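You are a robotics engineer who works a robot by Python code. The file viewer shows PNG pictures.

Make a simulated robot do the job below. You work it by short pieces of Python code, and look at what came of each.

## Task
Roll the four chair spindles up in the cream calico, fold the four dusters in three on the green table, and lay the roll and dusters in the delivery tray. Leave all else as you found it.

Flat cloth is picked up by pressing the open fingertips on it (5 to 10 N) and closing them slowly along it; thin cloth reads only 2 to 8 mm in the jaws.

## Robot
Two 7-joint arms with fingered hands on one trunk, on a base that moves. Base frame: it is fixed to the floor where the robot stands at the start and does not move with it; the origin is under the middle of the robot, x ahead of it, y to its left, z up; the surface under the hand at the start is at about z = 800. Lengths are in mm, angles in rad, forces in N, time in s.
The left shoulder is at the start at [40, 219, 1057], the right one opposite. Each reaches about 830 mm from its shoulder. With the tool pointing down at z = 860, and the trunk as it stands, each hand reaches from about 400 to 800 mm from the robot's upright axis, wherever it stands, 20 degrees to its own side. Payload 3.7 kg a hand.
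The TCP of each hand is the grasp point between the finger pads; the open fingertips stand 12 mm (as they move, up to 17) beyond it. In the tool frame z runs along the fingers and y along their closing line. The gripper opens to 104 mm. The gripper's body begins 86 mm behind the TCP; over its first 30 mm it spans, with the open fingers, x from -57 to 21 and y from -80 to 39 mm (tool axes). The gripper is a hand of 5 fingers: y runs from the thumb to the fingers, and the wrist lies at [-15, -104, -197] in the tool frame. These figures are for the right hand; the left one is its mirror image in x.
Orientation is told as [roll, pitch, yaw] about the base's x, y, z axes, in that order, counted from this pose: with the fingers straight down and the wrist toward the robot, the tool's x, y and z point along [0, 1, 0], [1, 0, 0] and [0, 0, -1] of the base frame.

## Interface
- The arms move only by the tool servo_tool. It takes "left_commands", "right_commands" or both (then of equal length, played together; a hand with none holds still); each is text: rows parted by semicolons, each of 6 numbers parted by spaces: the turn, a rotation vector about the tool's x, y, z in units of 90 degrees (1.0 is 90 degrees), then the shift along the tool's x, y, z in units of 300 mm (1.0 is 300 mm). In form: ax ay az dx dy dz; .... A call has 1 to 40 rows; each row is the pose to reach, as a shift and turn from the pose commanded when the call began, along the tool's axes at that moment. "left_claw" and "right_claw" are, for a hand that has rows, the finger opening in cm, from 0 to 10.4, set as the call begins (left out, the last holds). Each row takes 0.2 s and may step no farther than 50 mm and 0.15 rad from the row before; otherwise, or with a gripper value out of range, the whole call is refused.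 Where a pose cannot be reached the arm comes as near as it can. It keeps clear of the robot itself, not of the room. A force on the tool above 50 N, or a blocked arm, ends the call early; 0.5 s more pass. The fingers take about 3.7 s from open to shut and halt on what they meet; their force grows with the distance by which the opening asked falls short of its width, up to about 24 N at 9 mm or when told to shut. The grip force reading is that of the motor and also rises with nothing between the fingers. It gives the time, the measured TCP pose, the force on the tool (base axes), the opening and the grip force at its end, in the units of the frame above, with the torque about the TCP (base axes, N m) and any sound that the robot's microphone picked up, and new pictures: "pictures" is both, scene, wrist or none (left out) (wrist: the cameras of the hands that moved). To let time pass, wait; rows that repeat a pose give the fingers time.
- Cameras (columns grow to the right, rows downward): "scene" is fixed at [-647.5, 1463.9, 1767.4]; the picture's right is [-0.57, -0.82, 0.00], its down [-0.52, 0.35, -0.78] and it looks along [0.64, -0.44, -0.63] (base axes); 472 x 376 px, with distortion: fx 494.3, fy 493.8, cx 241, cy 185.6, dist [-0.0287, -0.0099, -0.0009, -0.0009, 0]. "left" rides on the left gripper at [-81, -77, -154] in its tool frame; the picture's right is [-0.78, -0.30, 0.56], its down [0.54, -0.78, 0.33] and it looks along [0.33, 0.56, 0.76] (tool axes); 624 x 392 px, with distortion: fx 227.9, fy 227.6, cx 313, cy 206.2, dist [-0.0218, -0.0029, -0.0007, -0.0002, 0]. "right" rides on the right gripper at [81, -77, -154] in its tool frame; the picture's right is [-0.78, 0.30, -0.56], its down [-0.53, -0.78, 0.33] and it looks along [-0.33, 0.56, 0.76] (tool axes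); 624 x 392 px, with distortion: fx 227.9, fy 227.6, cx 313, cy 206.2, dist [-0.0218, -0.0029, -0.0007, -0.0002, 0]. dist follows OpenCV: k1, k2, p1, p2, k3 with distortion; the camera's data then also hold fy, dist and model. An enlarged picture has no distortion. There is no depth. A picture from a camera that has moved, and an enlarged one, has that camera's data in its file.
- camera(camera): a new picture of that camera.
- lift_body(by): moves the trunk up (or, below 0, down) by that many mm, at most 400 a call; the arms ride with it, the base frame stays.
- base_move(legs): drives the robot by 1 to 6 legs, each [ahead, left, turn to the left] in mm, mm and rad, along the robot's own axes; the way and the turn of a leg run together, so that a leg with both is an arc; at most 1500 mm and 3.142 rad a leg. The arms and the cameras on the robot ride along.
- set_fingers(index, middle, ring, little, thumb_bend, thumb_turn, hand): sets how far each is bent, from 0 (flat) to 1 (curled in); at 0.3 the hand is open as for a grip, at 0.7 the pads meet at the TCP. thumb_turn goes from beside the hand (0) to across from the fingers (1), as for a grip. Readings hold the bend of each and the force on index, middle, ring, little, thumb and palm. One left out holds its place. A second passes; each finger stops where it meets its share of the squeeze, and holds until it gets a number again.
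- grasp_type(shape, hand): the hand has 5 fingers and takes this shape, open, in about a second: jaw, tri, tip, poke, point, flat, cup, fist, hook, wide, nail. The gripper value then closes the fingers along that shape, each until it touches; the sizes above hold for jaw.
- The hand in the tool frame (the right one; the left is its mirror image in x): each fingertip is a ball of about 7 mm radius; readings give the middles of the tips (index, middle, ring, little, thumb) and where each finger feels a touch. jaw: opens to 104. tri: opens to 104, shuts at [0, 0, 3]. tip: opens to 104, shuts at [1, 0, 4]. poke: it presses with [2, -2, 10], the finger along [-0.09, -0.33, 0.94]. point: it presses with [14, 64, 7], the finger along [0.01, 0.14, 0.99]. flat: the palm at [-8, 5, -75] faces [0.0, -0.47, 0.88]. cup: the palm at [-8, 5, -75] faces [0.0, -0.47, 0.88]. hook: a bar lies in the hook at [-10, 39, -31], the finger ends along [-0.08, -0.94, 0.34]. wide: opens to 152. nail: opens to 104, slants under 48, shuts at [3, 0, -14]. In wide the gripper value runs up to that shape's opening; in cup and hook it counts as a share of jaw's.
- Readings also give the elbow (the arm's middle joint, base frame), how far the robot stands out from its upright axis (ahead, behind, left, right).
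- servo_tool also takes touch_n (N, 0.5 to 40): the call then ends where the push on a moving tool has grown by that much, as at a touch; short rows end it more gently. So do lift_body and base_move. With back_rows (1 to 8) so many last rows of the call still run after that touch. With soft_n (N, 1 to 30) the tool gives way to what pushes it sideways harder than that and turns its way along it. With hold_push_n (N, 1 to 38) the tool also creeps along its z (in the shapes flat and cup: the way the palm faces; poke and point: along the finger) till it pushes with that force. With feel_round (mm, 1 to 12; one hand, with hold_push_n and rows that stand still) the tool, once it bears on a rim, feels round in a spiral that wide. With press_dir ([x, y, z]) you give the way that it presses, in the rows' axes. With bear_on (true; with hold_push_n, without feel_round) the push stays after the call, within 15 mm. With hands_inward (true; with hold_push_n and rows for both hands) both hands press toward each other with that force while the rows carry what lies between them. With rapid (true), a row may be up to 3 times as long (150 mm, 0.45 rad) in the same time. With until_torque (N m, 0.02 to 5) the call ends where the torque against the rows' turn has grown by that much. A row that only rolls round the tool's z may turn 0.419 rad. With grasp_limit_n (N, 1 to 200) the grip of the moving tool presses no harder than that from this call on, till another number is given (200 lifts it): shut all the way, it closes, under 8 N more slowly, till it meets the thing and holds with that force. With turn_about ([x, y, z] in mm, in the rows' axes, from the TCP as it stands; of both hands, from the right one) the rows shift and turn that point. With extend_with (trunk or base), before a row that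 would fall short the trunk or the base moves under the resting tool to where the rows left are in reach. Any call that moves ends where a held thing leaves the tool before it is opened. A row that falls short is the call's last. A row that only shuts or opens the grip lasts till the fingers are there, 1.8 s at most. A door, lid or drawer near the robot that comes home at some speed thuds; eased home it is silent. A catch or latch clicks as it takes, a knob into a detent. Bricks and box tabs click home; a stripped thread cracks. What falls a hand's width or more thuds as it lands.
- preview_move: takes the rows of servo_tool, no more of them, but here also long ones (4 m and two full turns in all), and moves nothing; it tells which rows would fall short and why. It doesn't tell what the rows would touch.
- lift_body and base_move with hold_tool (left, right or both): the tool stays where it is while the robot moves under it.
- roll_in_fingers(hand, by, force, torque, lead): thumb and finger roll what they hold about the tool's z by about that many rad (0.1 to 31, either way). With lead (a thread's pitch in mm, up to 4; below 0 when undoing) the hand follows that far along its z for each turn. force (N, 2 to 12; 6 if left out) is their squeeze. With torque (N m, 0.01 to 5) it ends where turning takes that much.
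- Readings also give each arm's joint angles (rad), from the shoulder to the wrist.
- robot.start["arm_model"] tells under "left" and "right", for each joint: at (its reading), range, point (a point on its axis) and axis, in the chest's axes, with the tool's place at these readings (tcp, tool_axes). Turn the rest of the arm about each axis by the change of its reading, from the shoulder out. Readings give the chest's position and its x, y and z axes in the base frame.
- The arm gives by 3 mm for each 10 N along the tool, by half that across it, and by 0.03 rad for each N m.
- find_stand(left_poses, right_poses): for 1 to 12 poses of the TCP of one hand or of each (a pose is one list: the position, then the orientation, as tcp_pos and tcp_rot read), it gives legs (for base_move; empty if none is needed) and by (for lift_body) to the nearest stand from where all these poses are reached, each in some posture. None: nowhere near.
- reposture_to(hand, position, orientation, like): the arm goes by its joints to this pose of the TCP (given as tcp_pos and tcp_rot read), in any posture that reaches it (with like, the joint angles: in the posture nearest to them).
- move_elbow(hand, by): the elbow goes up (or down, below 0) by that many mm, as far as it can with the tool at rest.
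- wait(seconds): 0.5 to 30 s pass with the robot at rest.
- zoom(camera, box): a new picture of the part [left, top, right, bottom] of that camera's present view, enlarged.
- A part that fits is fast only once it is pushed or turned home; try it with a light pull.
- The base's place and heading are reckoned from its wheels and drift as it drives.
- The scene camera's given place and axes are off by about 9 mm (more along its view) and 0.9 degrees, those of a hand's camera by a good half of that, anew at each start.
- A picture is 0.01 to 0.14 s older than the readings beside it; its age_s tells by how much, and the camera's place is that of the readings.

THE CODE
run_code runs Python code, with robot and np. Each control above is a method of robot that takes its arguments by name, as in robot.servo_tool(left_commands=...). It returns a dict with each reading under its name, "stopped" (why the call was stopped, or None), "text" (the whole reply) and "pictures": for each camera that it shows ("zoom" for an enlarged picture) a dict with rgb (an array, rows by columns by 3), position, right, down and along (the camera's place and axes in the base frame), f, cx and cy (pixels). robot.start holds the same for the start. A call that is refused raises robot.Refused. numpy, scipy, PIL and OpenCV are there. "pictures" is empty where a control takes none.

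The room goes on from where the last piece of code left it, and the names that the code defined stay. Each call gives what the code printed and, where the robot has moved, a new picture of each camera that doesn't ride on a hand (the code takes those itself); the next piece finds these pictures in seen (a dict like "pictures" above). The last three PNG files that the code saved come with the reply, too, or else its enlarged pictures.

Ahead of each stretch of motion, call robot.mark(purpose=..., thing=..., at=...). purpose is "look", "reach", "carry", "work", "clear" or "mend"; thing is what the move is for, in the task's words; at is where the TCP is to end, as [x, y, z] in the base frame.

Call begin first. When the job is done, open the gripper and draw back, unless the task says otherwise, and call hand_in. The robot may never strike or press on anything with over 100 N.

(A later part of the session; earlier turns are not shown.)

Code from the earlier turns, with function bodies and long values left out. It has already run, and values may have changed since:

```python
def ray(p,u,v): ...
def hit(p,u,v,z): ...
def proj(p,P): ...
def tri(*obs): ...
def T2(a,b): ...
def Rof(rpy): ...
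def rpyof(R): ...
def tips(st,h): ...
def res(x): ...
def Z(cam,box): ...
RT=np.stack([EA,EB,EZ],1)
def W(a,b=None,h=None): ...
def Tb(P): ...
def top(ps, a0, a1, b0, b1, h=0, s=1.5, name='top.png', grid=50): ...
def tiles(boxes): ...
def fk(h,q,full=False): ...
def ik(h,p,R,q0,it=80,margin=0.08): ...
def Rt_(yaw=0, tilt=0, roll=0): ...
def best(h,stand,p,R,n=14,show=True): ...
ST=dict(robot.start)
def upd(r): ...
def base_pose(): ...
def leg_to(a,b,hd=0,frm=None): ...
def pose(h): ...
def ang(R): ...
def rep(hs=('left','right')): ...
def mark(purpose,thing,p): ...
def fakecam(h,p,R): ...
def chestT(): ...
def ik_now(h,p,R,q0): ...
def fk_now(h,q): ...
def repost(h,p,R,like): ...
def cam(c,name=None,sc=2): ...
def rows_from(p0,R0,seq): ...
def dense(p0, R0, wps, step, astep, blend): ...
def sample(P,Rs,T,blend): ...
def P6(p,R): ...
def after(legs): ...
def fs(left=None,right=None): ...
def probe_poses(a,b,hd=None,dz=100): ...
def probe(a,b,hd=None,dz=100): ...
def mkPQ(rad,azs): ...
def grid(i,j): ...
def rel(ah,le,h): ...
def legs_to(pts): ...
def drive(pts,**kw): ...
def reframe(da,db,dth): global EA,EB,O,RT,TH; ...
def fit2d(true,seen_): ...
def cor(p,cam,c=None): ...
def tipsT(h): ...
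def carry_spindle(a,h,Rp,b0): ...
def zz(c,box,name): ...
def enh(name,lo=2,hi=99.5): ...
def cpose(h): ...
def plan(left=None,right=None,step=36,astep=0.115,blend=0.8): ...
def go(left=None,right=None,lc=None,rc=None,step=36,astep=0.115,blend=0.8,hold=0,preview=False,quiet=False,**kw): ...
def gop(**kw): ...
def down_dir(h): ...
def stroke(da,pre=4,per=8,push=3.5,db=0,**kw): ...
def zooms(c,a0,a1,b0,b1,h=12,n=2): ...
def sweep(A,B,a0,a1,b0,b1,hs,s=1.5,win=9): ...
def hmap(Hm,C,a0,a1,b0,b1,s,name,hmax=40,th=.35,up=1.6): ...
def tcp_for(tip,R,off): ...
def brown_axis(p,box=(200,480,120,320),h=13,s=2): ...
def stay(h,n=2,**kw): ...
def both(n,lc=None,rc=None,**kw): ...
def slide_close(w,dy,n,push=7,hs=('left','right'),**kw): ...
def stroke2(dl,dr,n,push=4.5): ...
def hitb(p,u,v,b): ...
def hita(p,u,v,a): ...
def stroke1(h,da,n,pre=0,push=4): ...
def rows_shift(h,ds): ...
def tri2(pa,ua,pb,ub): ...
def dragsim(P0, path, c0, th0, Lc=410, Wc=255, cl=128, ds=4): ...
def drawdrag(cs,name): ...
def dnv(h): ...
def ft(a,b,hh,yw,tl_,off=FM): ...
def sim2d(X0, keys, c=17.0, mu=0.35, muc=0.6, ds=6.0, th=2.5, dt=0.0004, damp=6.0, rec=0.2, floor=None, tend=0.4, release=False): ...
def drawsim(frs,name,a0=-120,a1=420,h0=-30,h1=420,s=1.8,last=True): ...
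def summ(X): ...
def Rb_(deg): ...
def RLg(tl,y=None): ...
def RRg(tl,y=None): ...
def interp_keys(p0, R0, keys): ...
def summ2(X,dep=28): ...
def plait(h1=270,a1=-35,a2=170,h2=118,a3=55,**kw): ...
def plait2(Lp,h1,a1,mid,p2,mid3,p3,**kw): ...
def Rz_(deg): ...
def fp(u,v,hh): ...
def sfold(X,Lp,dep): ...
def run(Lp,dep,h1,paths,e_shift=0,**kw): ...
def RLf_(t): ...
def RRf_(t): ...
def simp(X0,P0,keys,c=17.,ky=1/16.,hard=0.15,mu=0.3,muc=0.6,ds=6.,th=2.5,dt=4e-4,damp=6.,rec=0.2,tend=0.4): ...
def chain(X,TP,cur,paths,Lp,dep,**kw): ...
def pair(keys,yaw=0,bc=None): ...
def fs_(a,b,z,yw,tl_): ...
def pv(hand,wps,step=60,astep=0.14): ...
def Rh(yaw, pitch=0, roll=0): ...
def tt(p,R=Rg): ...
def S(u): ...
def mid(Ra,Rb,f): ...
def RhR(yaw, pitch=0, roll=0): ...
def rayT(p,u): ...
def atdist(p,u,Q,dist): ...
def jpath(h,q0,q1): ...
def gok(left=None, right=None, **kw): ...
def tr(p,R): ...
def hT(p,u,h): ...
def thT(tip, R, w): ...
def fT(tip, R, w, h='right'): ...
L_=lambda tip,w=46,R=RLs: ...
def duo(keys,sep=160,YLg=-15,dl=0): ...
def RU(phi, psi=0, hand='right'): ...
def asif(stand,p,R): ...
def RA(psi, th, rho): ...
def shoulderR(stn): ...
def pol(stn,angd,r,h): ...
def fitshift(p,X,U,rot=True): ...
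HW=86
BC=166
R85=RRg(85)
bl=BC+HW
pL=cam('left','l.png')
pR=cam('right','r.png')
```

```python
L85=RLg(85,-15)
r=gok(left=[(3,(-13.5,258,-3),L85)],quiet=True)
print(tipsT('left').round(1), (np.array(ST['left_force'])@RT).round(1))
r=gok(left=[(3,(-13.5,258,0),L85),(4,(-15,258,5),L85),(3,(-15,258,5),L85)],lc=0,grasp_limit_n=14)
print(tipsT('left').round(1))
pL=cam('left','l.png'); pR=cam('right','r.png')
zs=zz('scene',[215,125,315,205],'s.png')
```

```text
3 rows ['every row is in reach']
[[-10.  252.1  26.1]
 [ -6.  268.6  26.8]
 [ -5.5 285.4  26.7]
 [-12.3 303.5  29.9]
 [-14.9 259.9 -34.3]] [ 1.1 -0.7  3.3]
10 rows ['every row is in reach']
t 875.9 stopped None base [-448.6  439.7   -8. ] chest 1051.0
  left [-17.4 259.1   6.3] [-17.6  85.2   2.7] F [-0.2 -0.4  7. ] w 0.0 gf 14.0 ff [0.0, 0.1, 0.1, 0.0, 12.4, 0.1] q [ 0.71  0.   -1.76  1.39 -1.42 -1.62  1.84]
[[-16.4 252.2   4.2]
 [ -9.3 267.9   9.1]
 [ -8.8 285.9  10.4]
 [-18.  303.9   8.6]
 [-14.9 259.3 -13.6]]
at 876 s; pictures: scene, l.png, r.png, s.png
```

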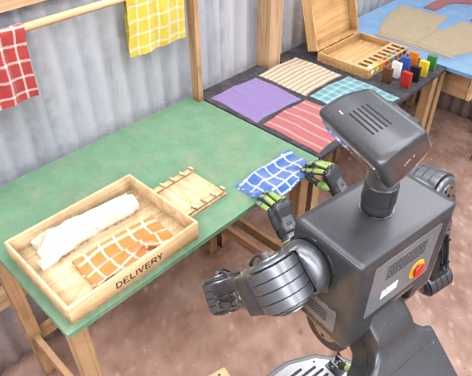

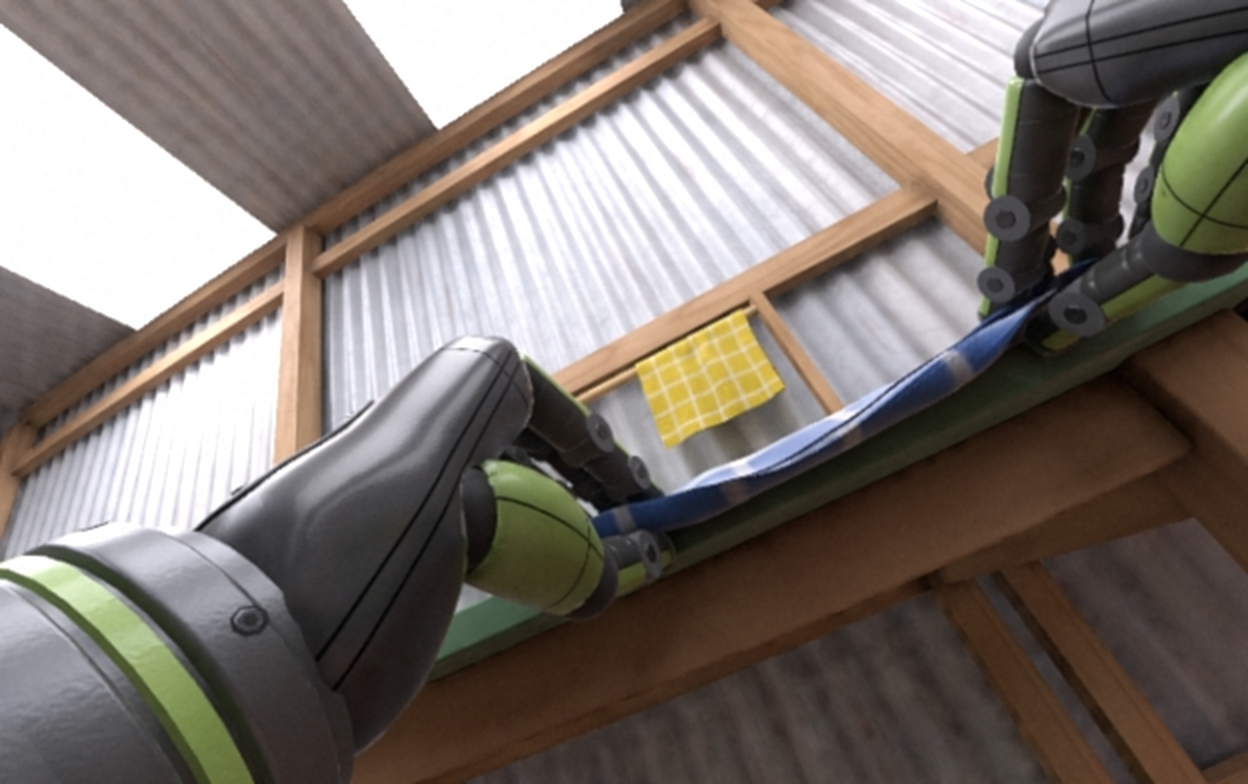

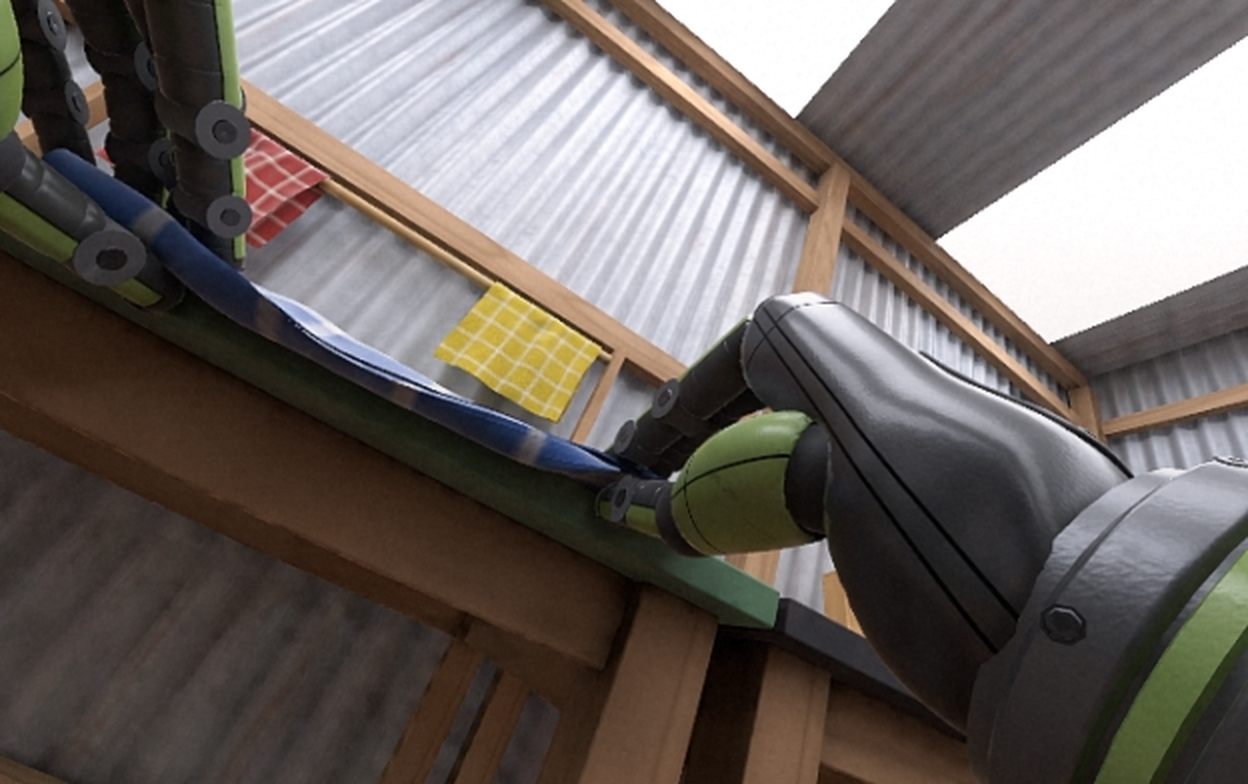

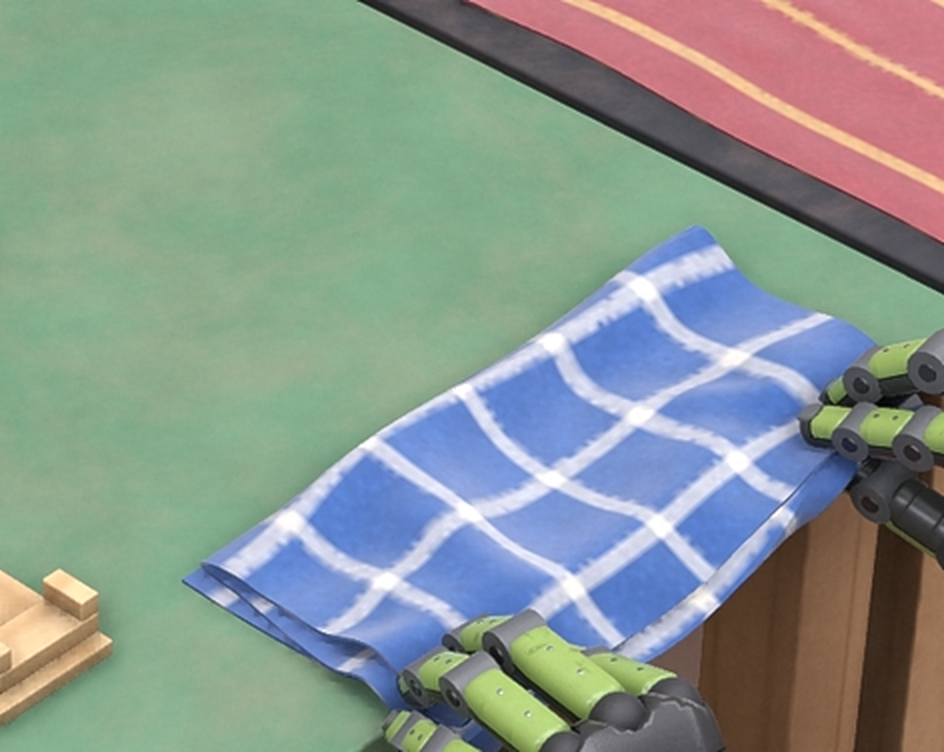

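```python
mark('mend','folded blue duster at its fold',(-21,258,6))
r=gok(left=[(1,(-19.5,258,6),L85),(3,(-19.5,258,7),L85)],lc=0,grasp_limit_n=14)
print(tipsT('left').round(1))
pL=cam('left','l.png'); pR=cam('right','r.png')
zs=zz('scene',[215,125,315,205],'s.png')
```

```text
4 rows ['every row is in reach']
t 877.0 stopped None base [-448.6  439.7   -8. ] chest 1051.0
  left [-22.6 259.1   8.5] [-15.7  85.2   0.6] F [-0.2 -0.9  6.8] w 0.0 gf 14.3 ff [0.1, 0.0, 0.1, 0.1, 0.0, 0.1] q [ 0.7   0.   -1.76  1.4  -1.42 -1.63  1.83]
[[-20.5 256.1   7.3]
 [-15.5 269.9   8.8]
 [-16.5 286.4   7.1]
 [-23.  303.8  10.7]
 [-21.2 260.2  -7.2]]
at 877 s; pictures: scene, l.png, r.png, s.png
```

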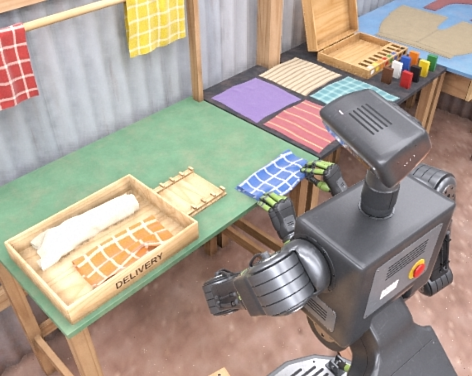

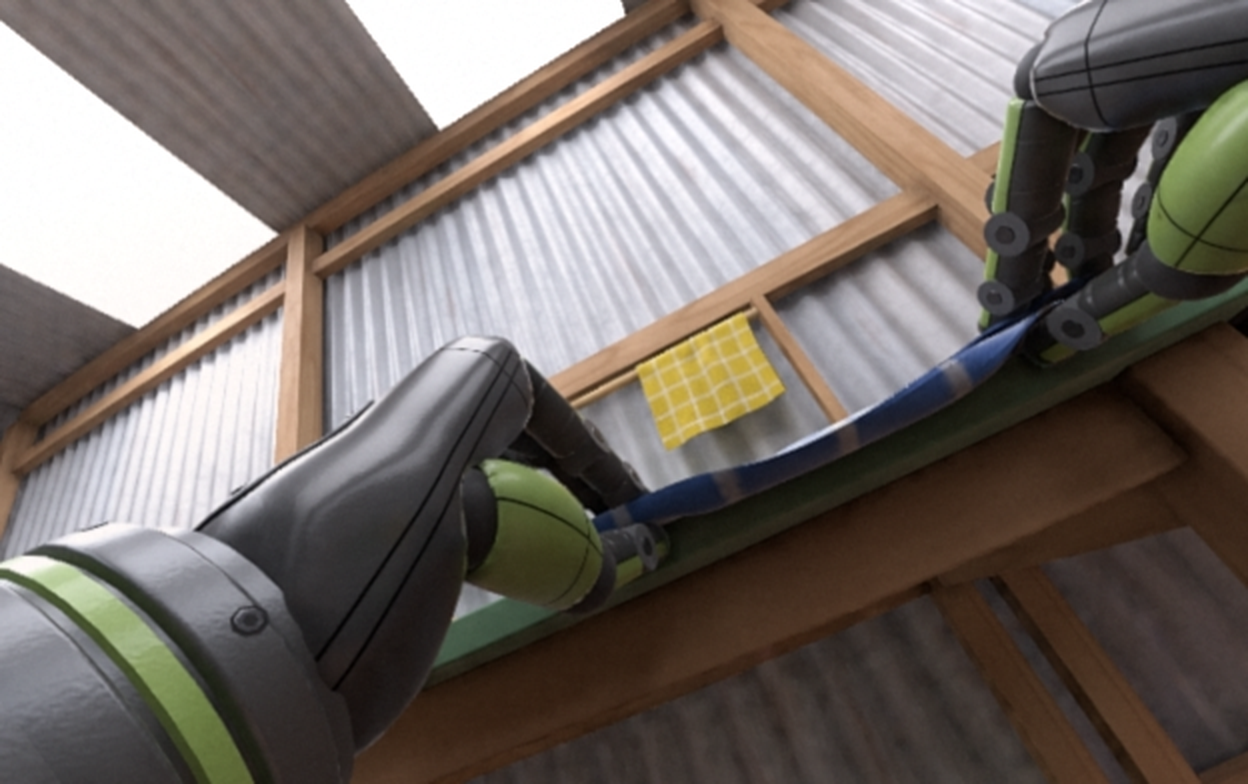

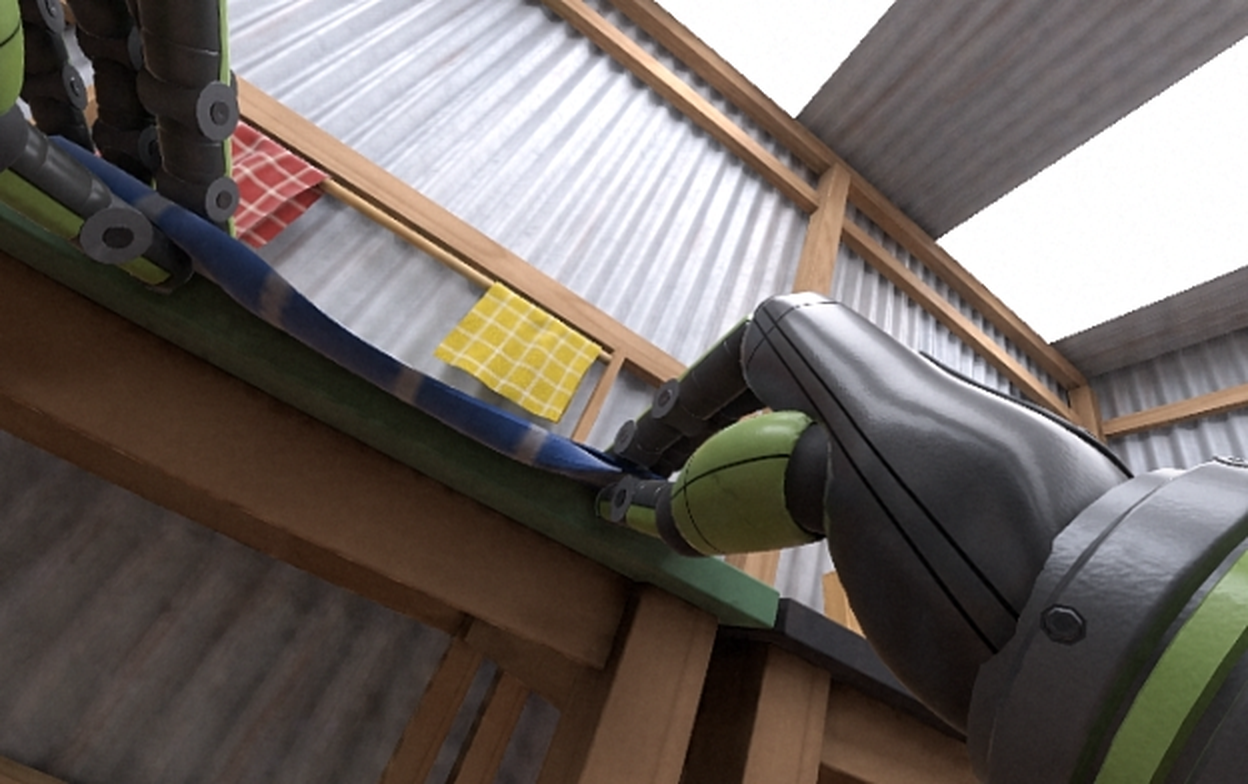

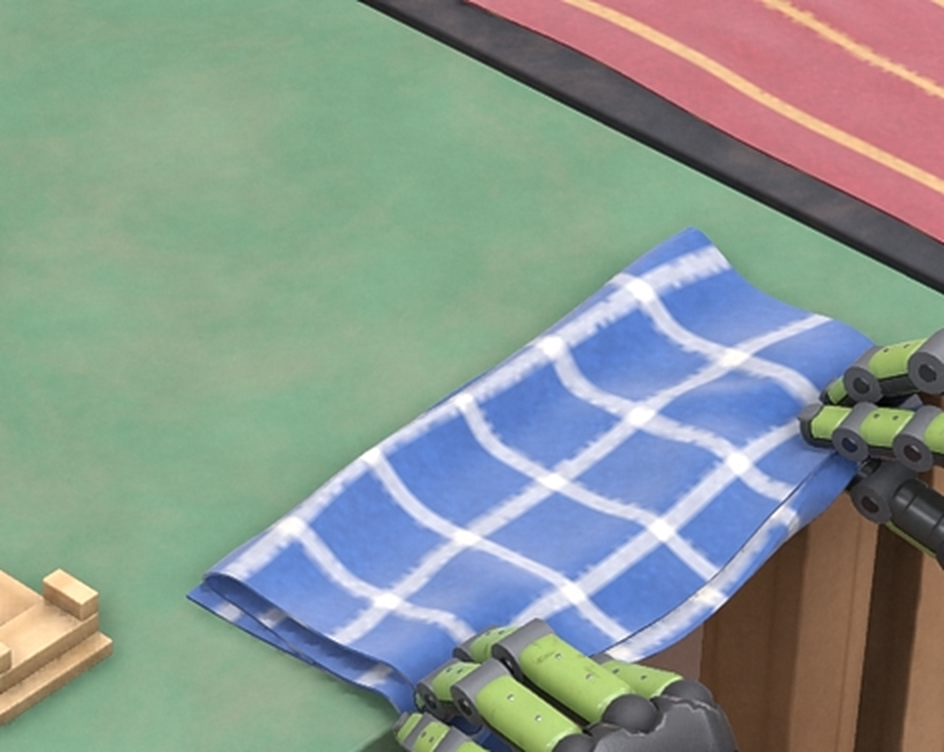

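```python
K1=[(1,-22,93,24,84),(3,5,93,90,68),(3,55,110,180,45)]
K2=[(5,115,330,200,32),(6,165,590,200,22),(2,180,612,145,20)]
gok(**duo(K1+K2,sep=164),preview=True)
print(pv('right',[((55,110,184),RRg(45)),((115,330,204),RRg(32)),((165,590,204),RRg(22)),((180,612,150),RRg(20))]))
print(pv('right',[((55,110,184),RRg(45)),((115,330,204),RRg(32)),((160,590,204),RRg(28)),((175,605,150),RRg(28))]))
```

```text
20 rows ['every row is in reach']
16 rows every row is in reach
15 rows every row is in reach
at 877 s; pictures: scene
```

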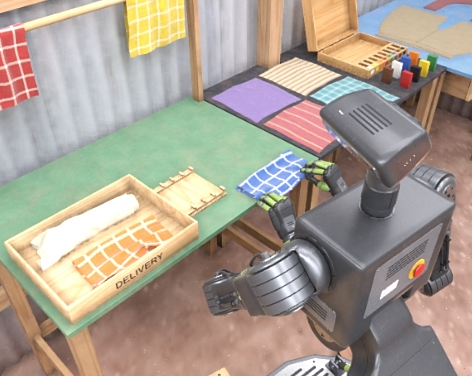

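```python
mark('carry','folded blue duster to the delivery tray',(55,274,180))
r=gok(**duo([(1,-22,93,22,84),(3,5,93,90,68),(3,55,110,180,45)],sep=164))
pL=cam('left','l.png'); pR=cam('right','r.png')
zs=zz('scene',[200,100,320,196],'s.png')
```

```text
7 rows ['every row is in reach']
t 879.6 stopped None base [-448.6  439.7   -8. ] chest 1051.2
  left [ 52.4 275.4 180.1] [ -2.1  45.1 -13.4] F [ 0.1 -0.6  1.9] w 0.0 gf 14.1 ff [0.1, 0.0, 0.1, 0.0, 0.0, 0.1] q [ 0.98 -0.02 -1.09  1.93 -0.38 -1.63  1.14]
  right [ 55.4 112.1 183.9] [ 0.7 45.   7.7] F [-0.  -0.7  1.2] w 0.0 gf 13.7 ff [0.0, 0.0, 0.1, 0.0, 0.1, 0.1] q [ 0.6   1.16 -0.44  2.17  0.53 -0.7   0.89]
at 880 s; pictures: scene, l.png, r.png, s.png
```

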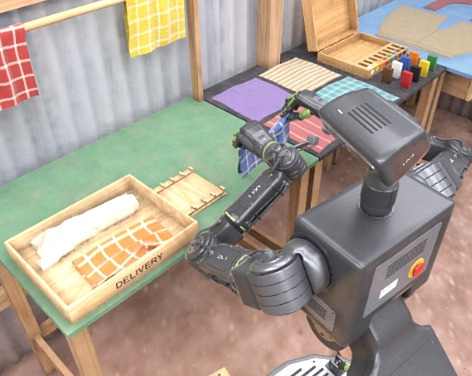

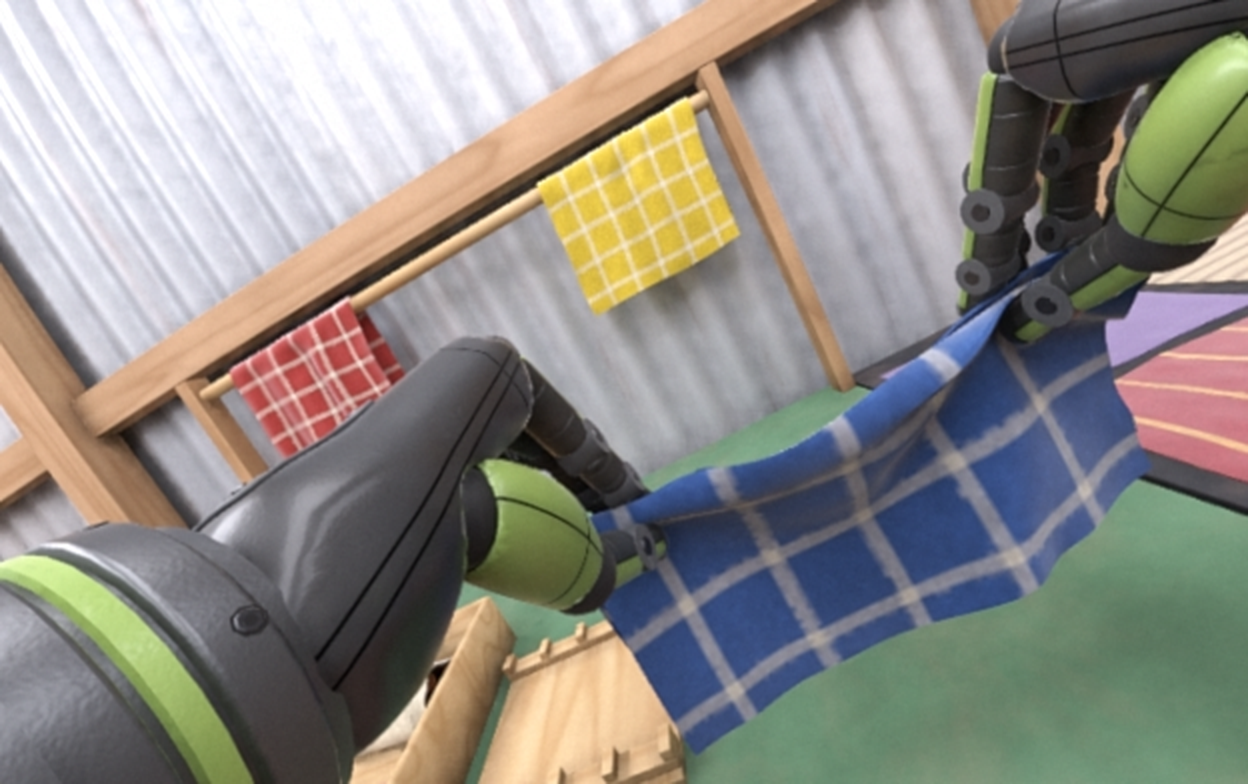

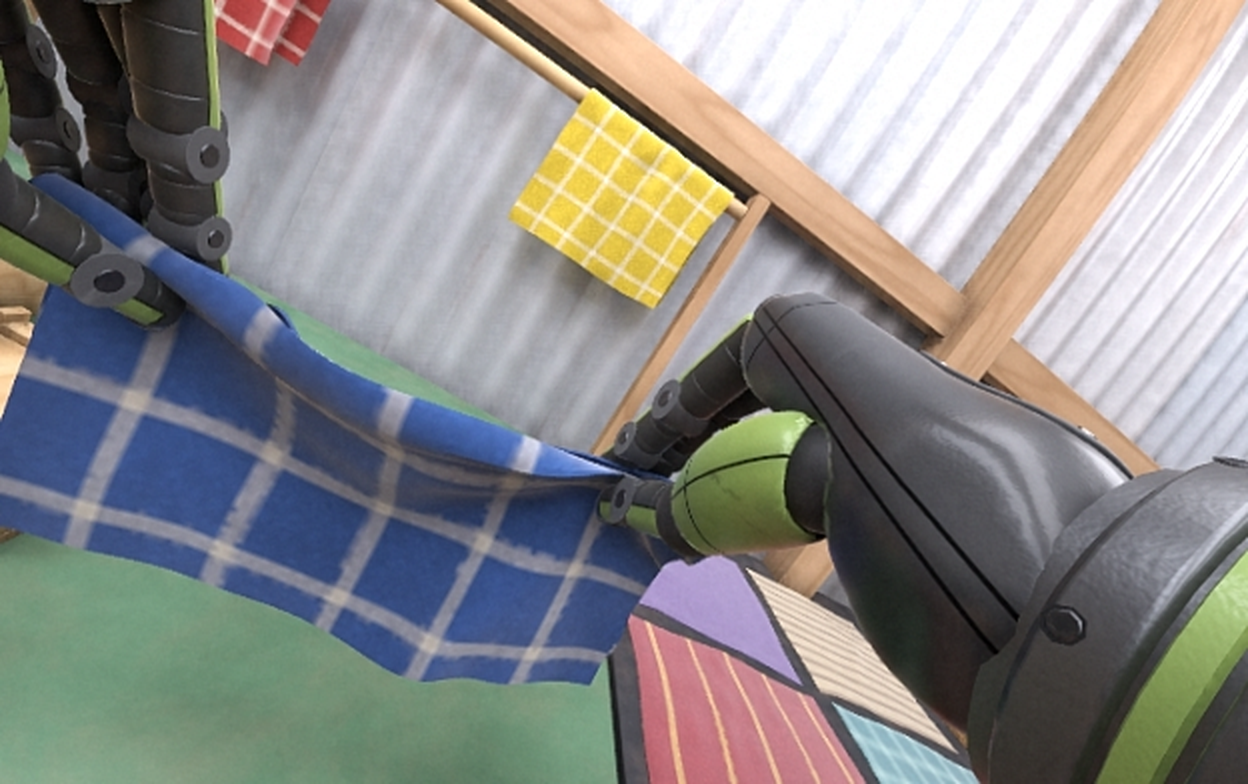

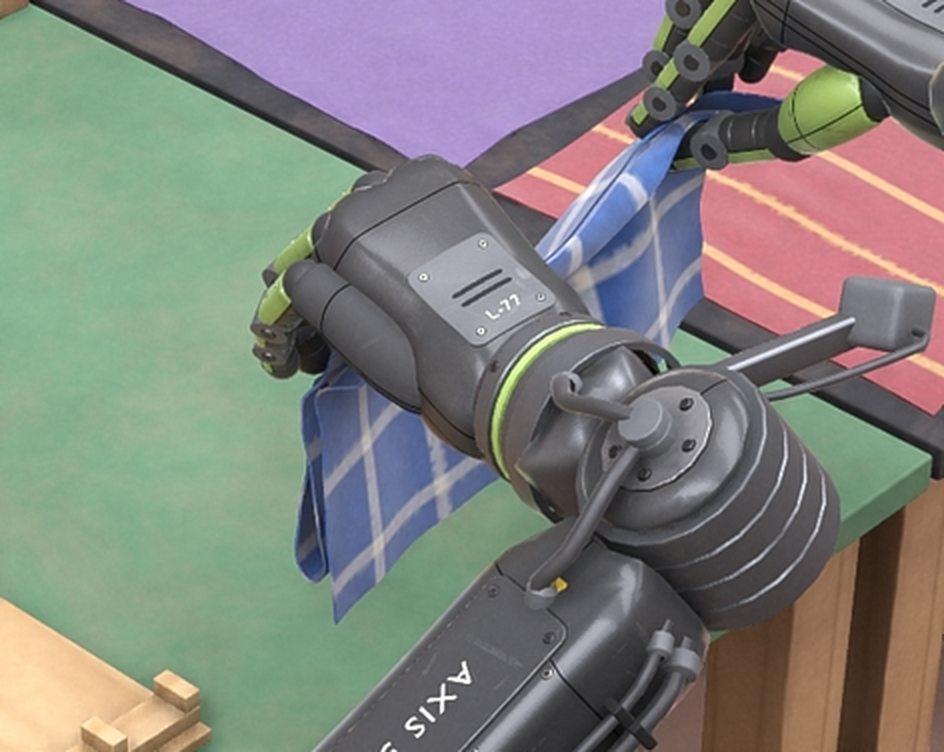

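```python
mark('carry','folded blue duster to the delivery tray',(180,770,150))
r=gok(**duo([(5,115,330,205,32),(6,165,585,205,22),(2,180,606,155,20)],sep=164))
pL=cam('left','l.png'); pR=cam('right','r.png')
zs=zz('scene',[0,150,220,326],'s.png')
```

```text
13 rows ['every row is in reach']
t 883.3 stopped None base [-448.5  439.7   -8. ] chest 1052.8
  left [177.5 773.5 154.6] [ -1.3  20.3 -14.3] F [-0.5 -0.6  1. ] w 0.0 gf 13.6 ff [0.0, 0.0, 0.0, 0.0, 0.0, 0.0] q [ 0.66  0.95 -0.04  1.69  1.01 -1.23  0.3 ]
  right [180.1 611.1 159.2] [ 0.7 20.   7.6] F [-0.1 -0.5  0.3] w 0.0 gf 13.5 ff [0.0, 0.0, 0.0, 0.0, 0.0, 0.0] q [ 1.64 -0.39 -1.46  0.84  0.7  -1.13  1.27]
at 885 s; pictures: scene, l.png, r.png, s.png
```

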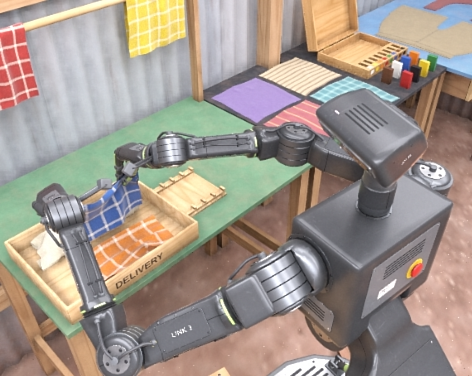

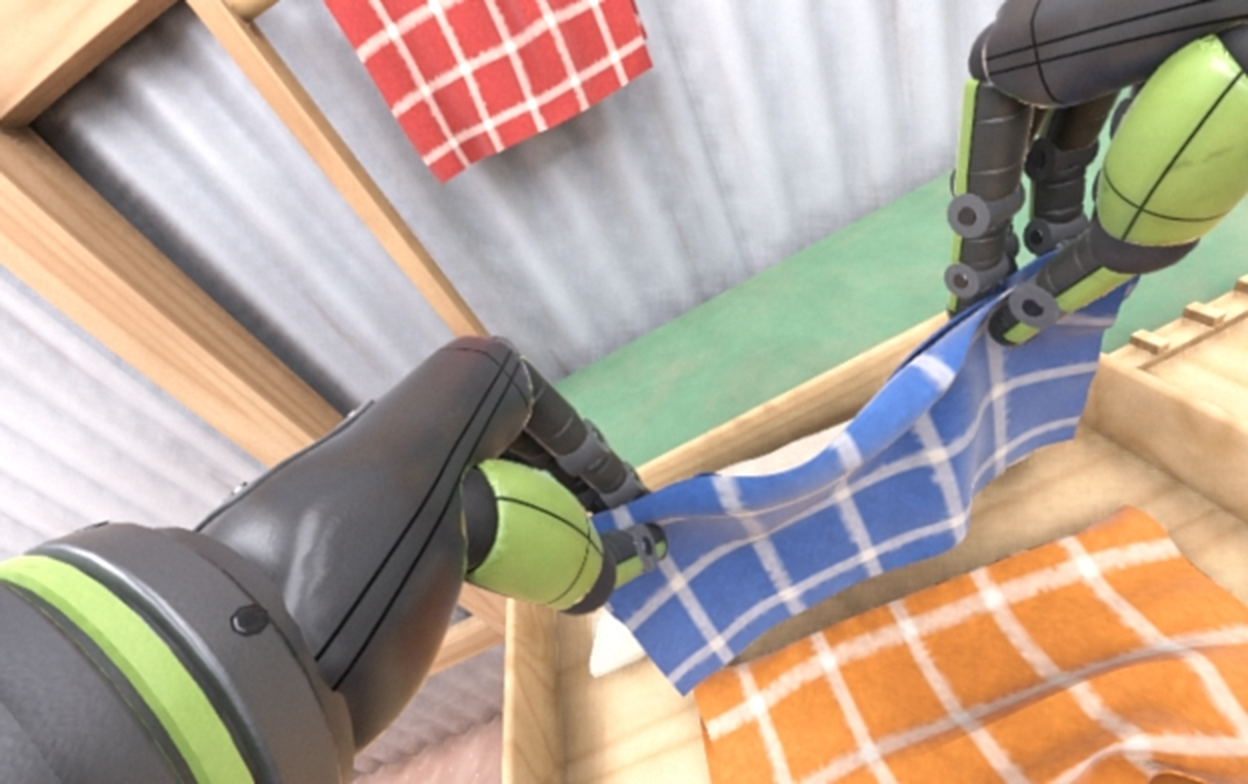

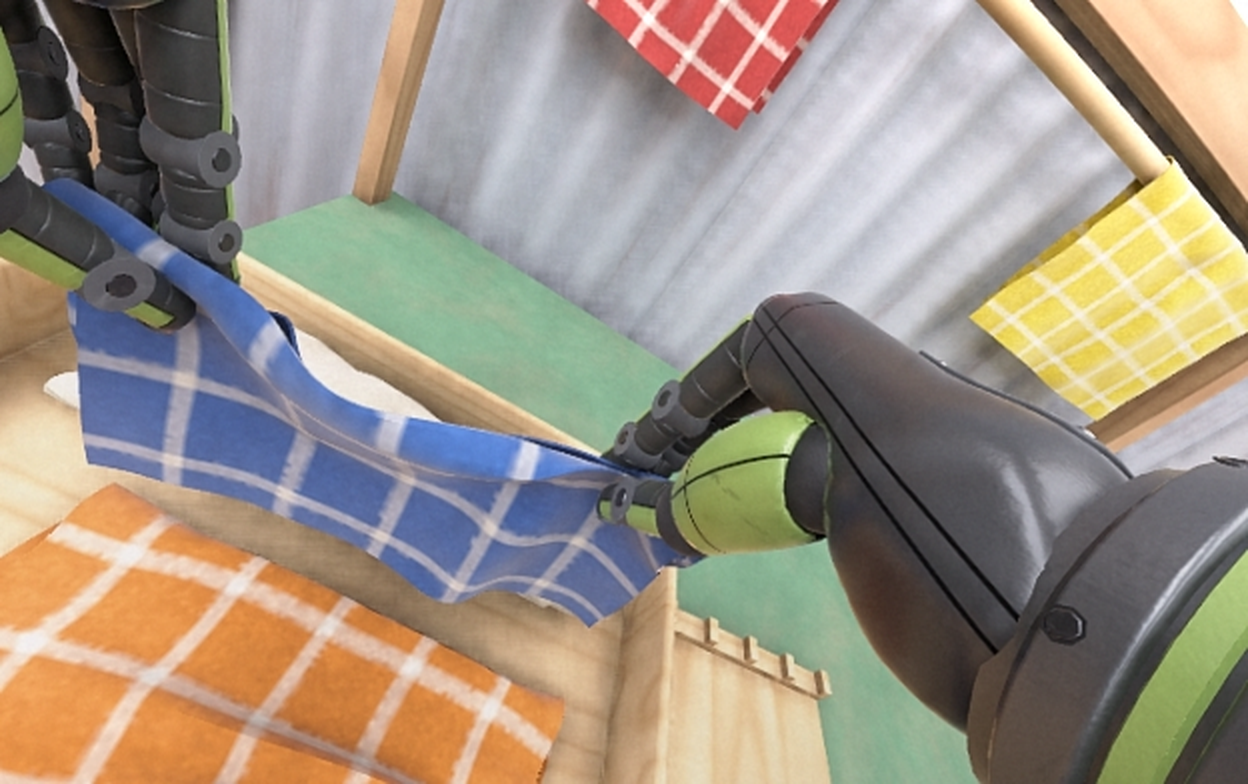

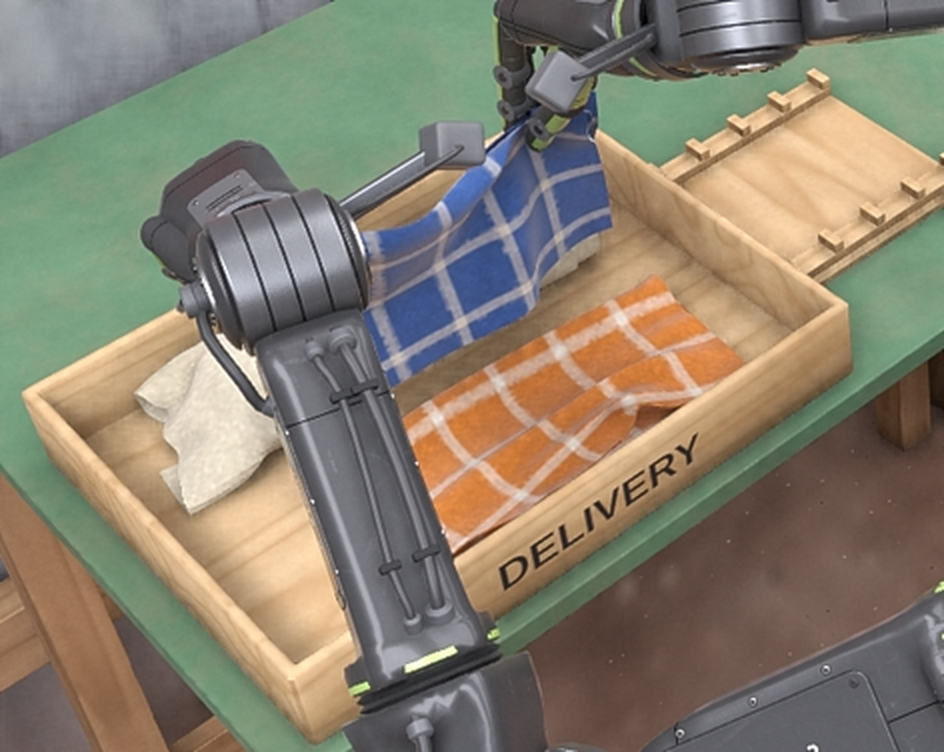

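```python
for nm,ul,ur in (('blueL',(684,695),(88,463)),('blueR',(1075,438),(590,627)),('blue s3',(870,573),(375,554)),('orL',(693,692),(116,484)),('orR',(1130,505),(562,700)),('or s3 far',(895,602),(350,602))):
    print(nm,tri2(pL,ul,pR,ur))
top(pL,0,330,500,930,h=7,s=2,name='a.png');top(pR,0,330,500,930,h=7,s=2,name='b.png')
```

```text
blueL (array([152., 803.,  47.]), 5.2)
blueR (array([185., 566.,  45.]), 1.8)
blue s3 (array([179., 688.,  27.]), 4.1)
orL (array([165., 808.,  13.]), 3.0)
orR (array([155., 562.,  17.]), 3.0)
or s3 far (array([159., 686.,  21.]), 3.2)
at 885 s; pictures: a.png, b.png
```

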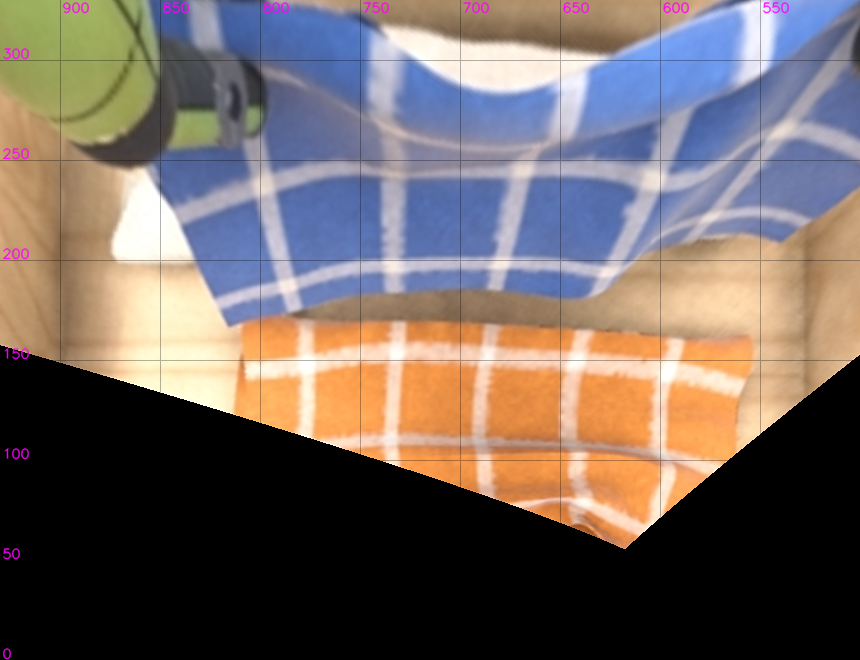

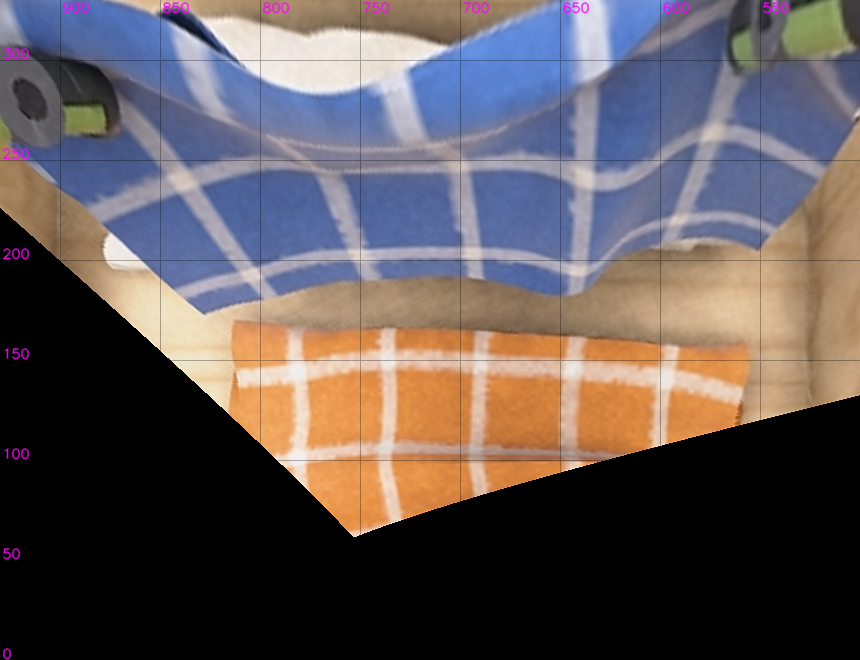

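```python
def lay(keys,bR,sep=164):
    return dict(left=[(n,(a+dl,bR+sep,hh),RLg(tl,-15)) for n,a,dl,hh,tl in keys],right=[(n,(a,bR,hh+2),RRg(tl)) for n,a,dl,hh,tl in keys])
mark('carry','folded blue duster into the delivery tray',(70,770,46))
r=gok(**lay([(2,184,12,142,20),(1,180,12,130,20),(2,143,8,112,18),(3,102,4,77,10),(3,70,3,46,3)],606,sep=166))
pL=cam('left','l.png'); pR=cam('right','r.png')
zs=zz('scene',[30,180,190,308],'s.png')
```

```text
11 rows ['every row is in reach']
t 887.2 stopped None base [-448.5  439.7   -8. ] chest 1050.8
  left [ 70.8 775.4  46.7] [ -1.1   3.2 -14.9] F [-0.5 -0.1  0.1] w 0.0 gf 13.9 ff [0.1, 0.0, 0.0, 0.1, 0.0, 0.1] q [ 0.16  1.03  0.18  1.92  1.11 -1.32  0.43]
  right [ 69.9 610.2  48.4] [0.7 3.  7.9] F [ 0.5  0.  -0.4] w 0.0 gf 14.0 ff [0.0, 0.1, 0.0, 0.0, 0.0, 0.0] q [ 1.46 -0.28 -1.5   1.21  0.78 -1.35  1.43]
at 887 s; pictures: scene, l.png, r.png, s.png
```

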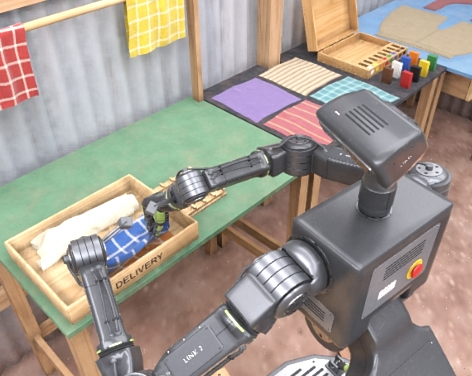

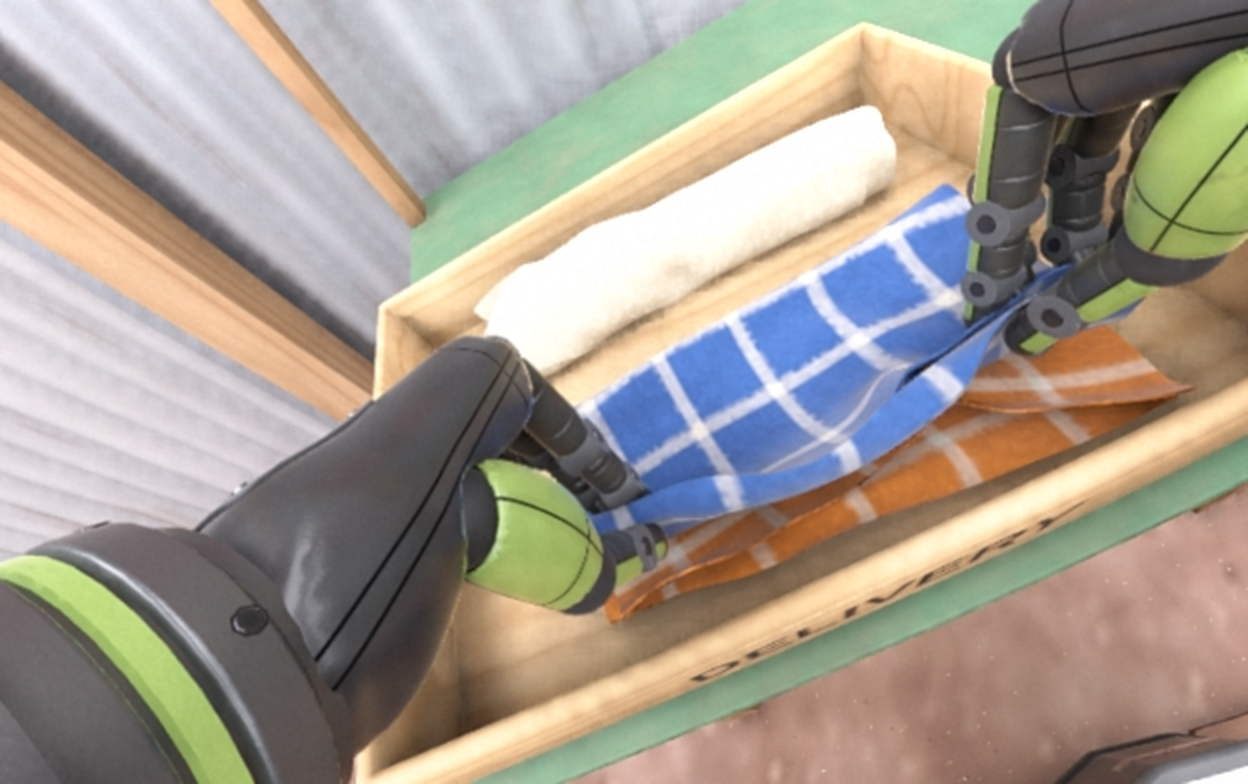

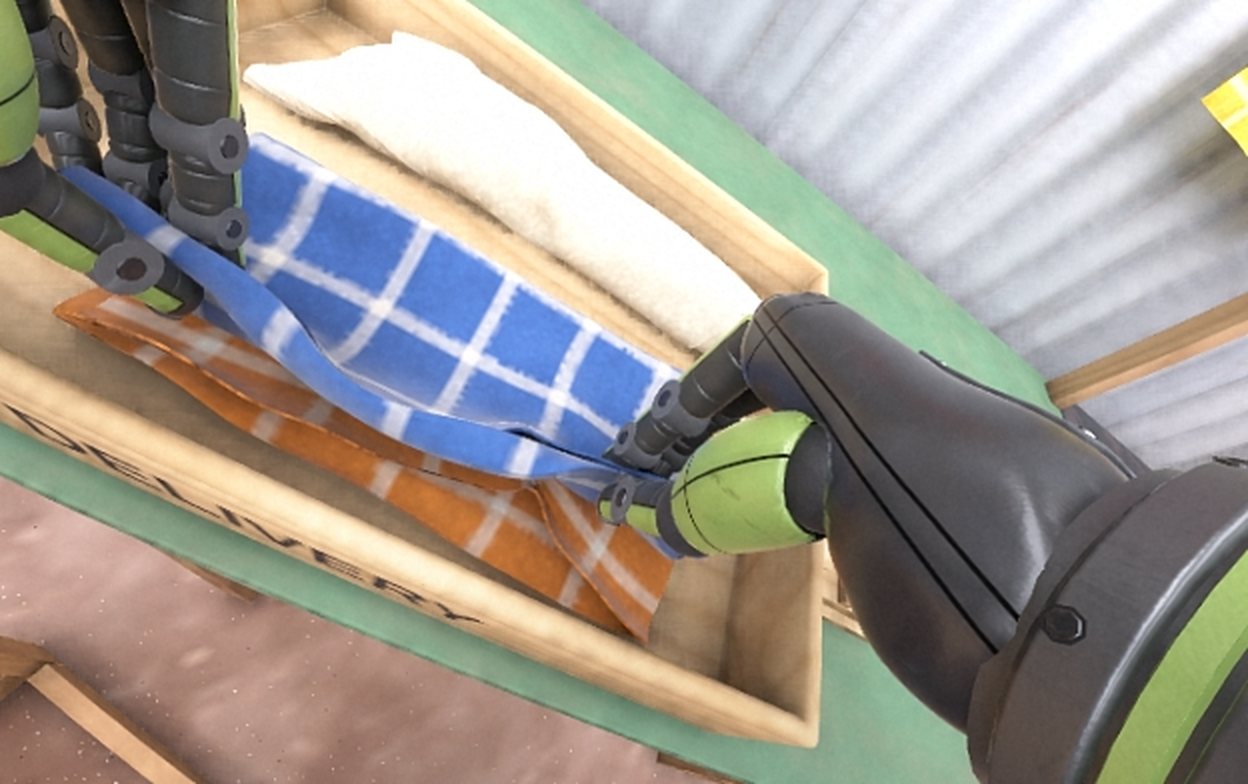

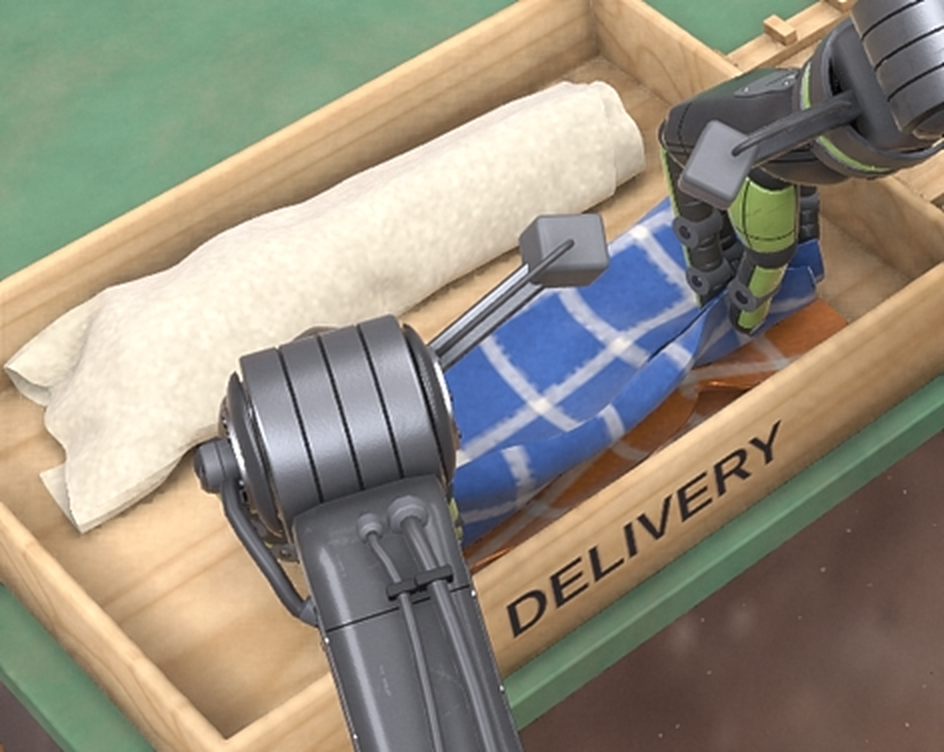

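```python
mark('clear','folded blue duster',(58,772,125))
r=gok(**lay([(4,70,3,44,3),(2,68,3,76,3),(2,60,3,125,8)],606,sep=166),lc=22,rc=22)
pL=cam('left','l.png'); pR=cam('right','r.png')
zs=zz('scene',[30,180,190,308],'s.png')
```

```text
8 rows ['every row is in reach']
t 890.7 stopped None base [-448.6  439.7   -8. ] chest 1050.5
  left [ 60.5 772.9 126.3] [ -1.5   8.1 -14.7] F [-0.8 -0.3  0.3] w 21.9 gf 0.1 ff [0.0, 0.1, 0.0, 0.0, 0.0, 0.0] q [ 0.24  1.12  0.27  2.    1.19 -1.4   0.49]
  right [ 59.9 607.2 127.8] [0.7 8.2 7.9] F [ 0.3 -0.2  0. ] w 21.1 gf 0.1 ff [0.0, 0.2, 0.1, 0.1, 0.0, 0.1] q [ 1.68 -0.25 -1.51  1.33  0.89 -1.4   1.52]
at 891 s; pictures: scene, l.png, r.png, s.png
```

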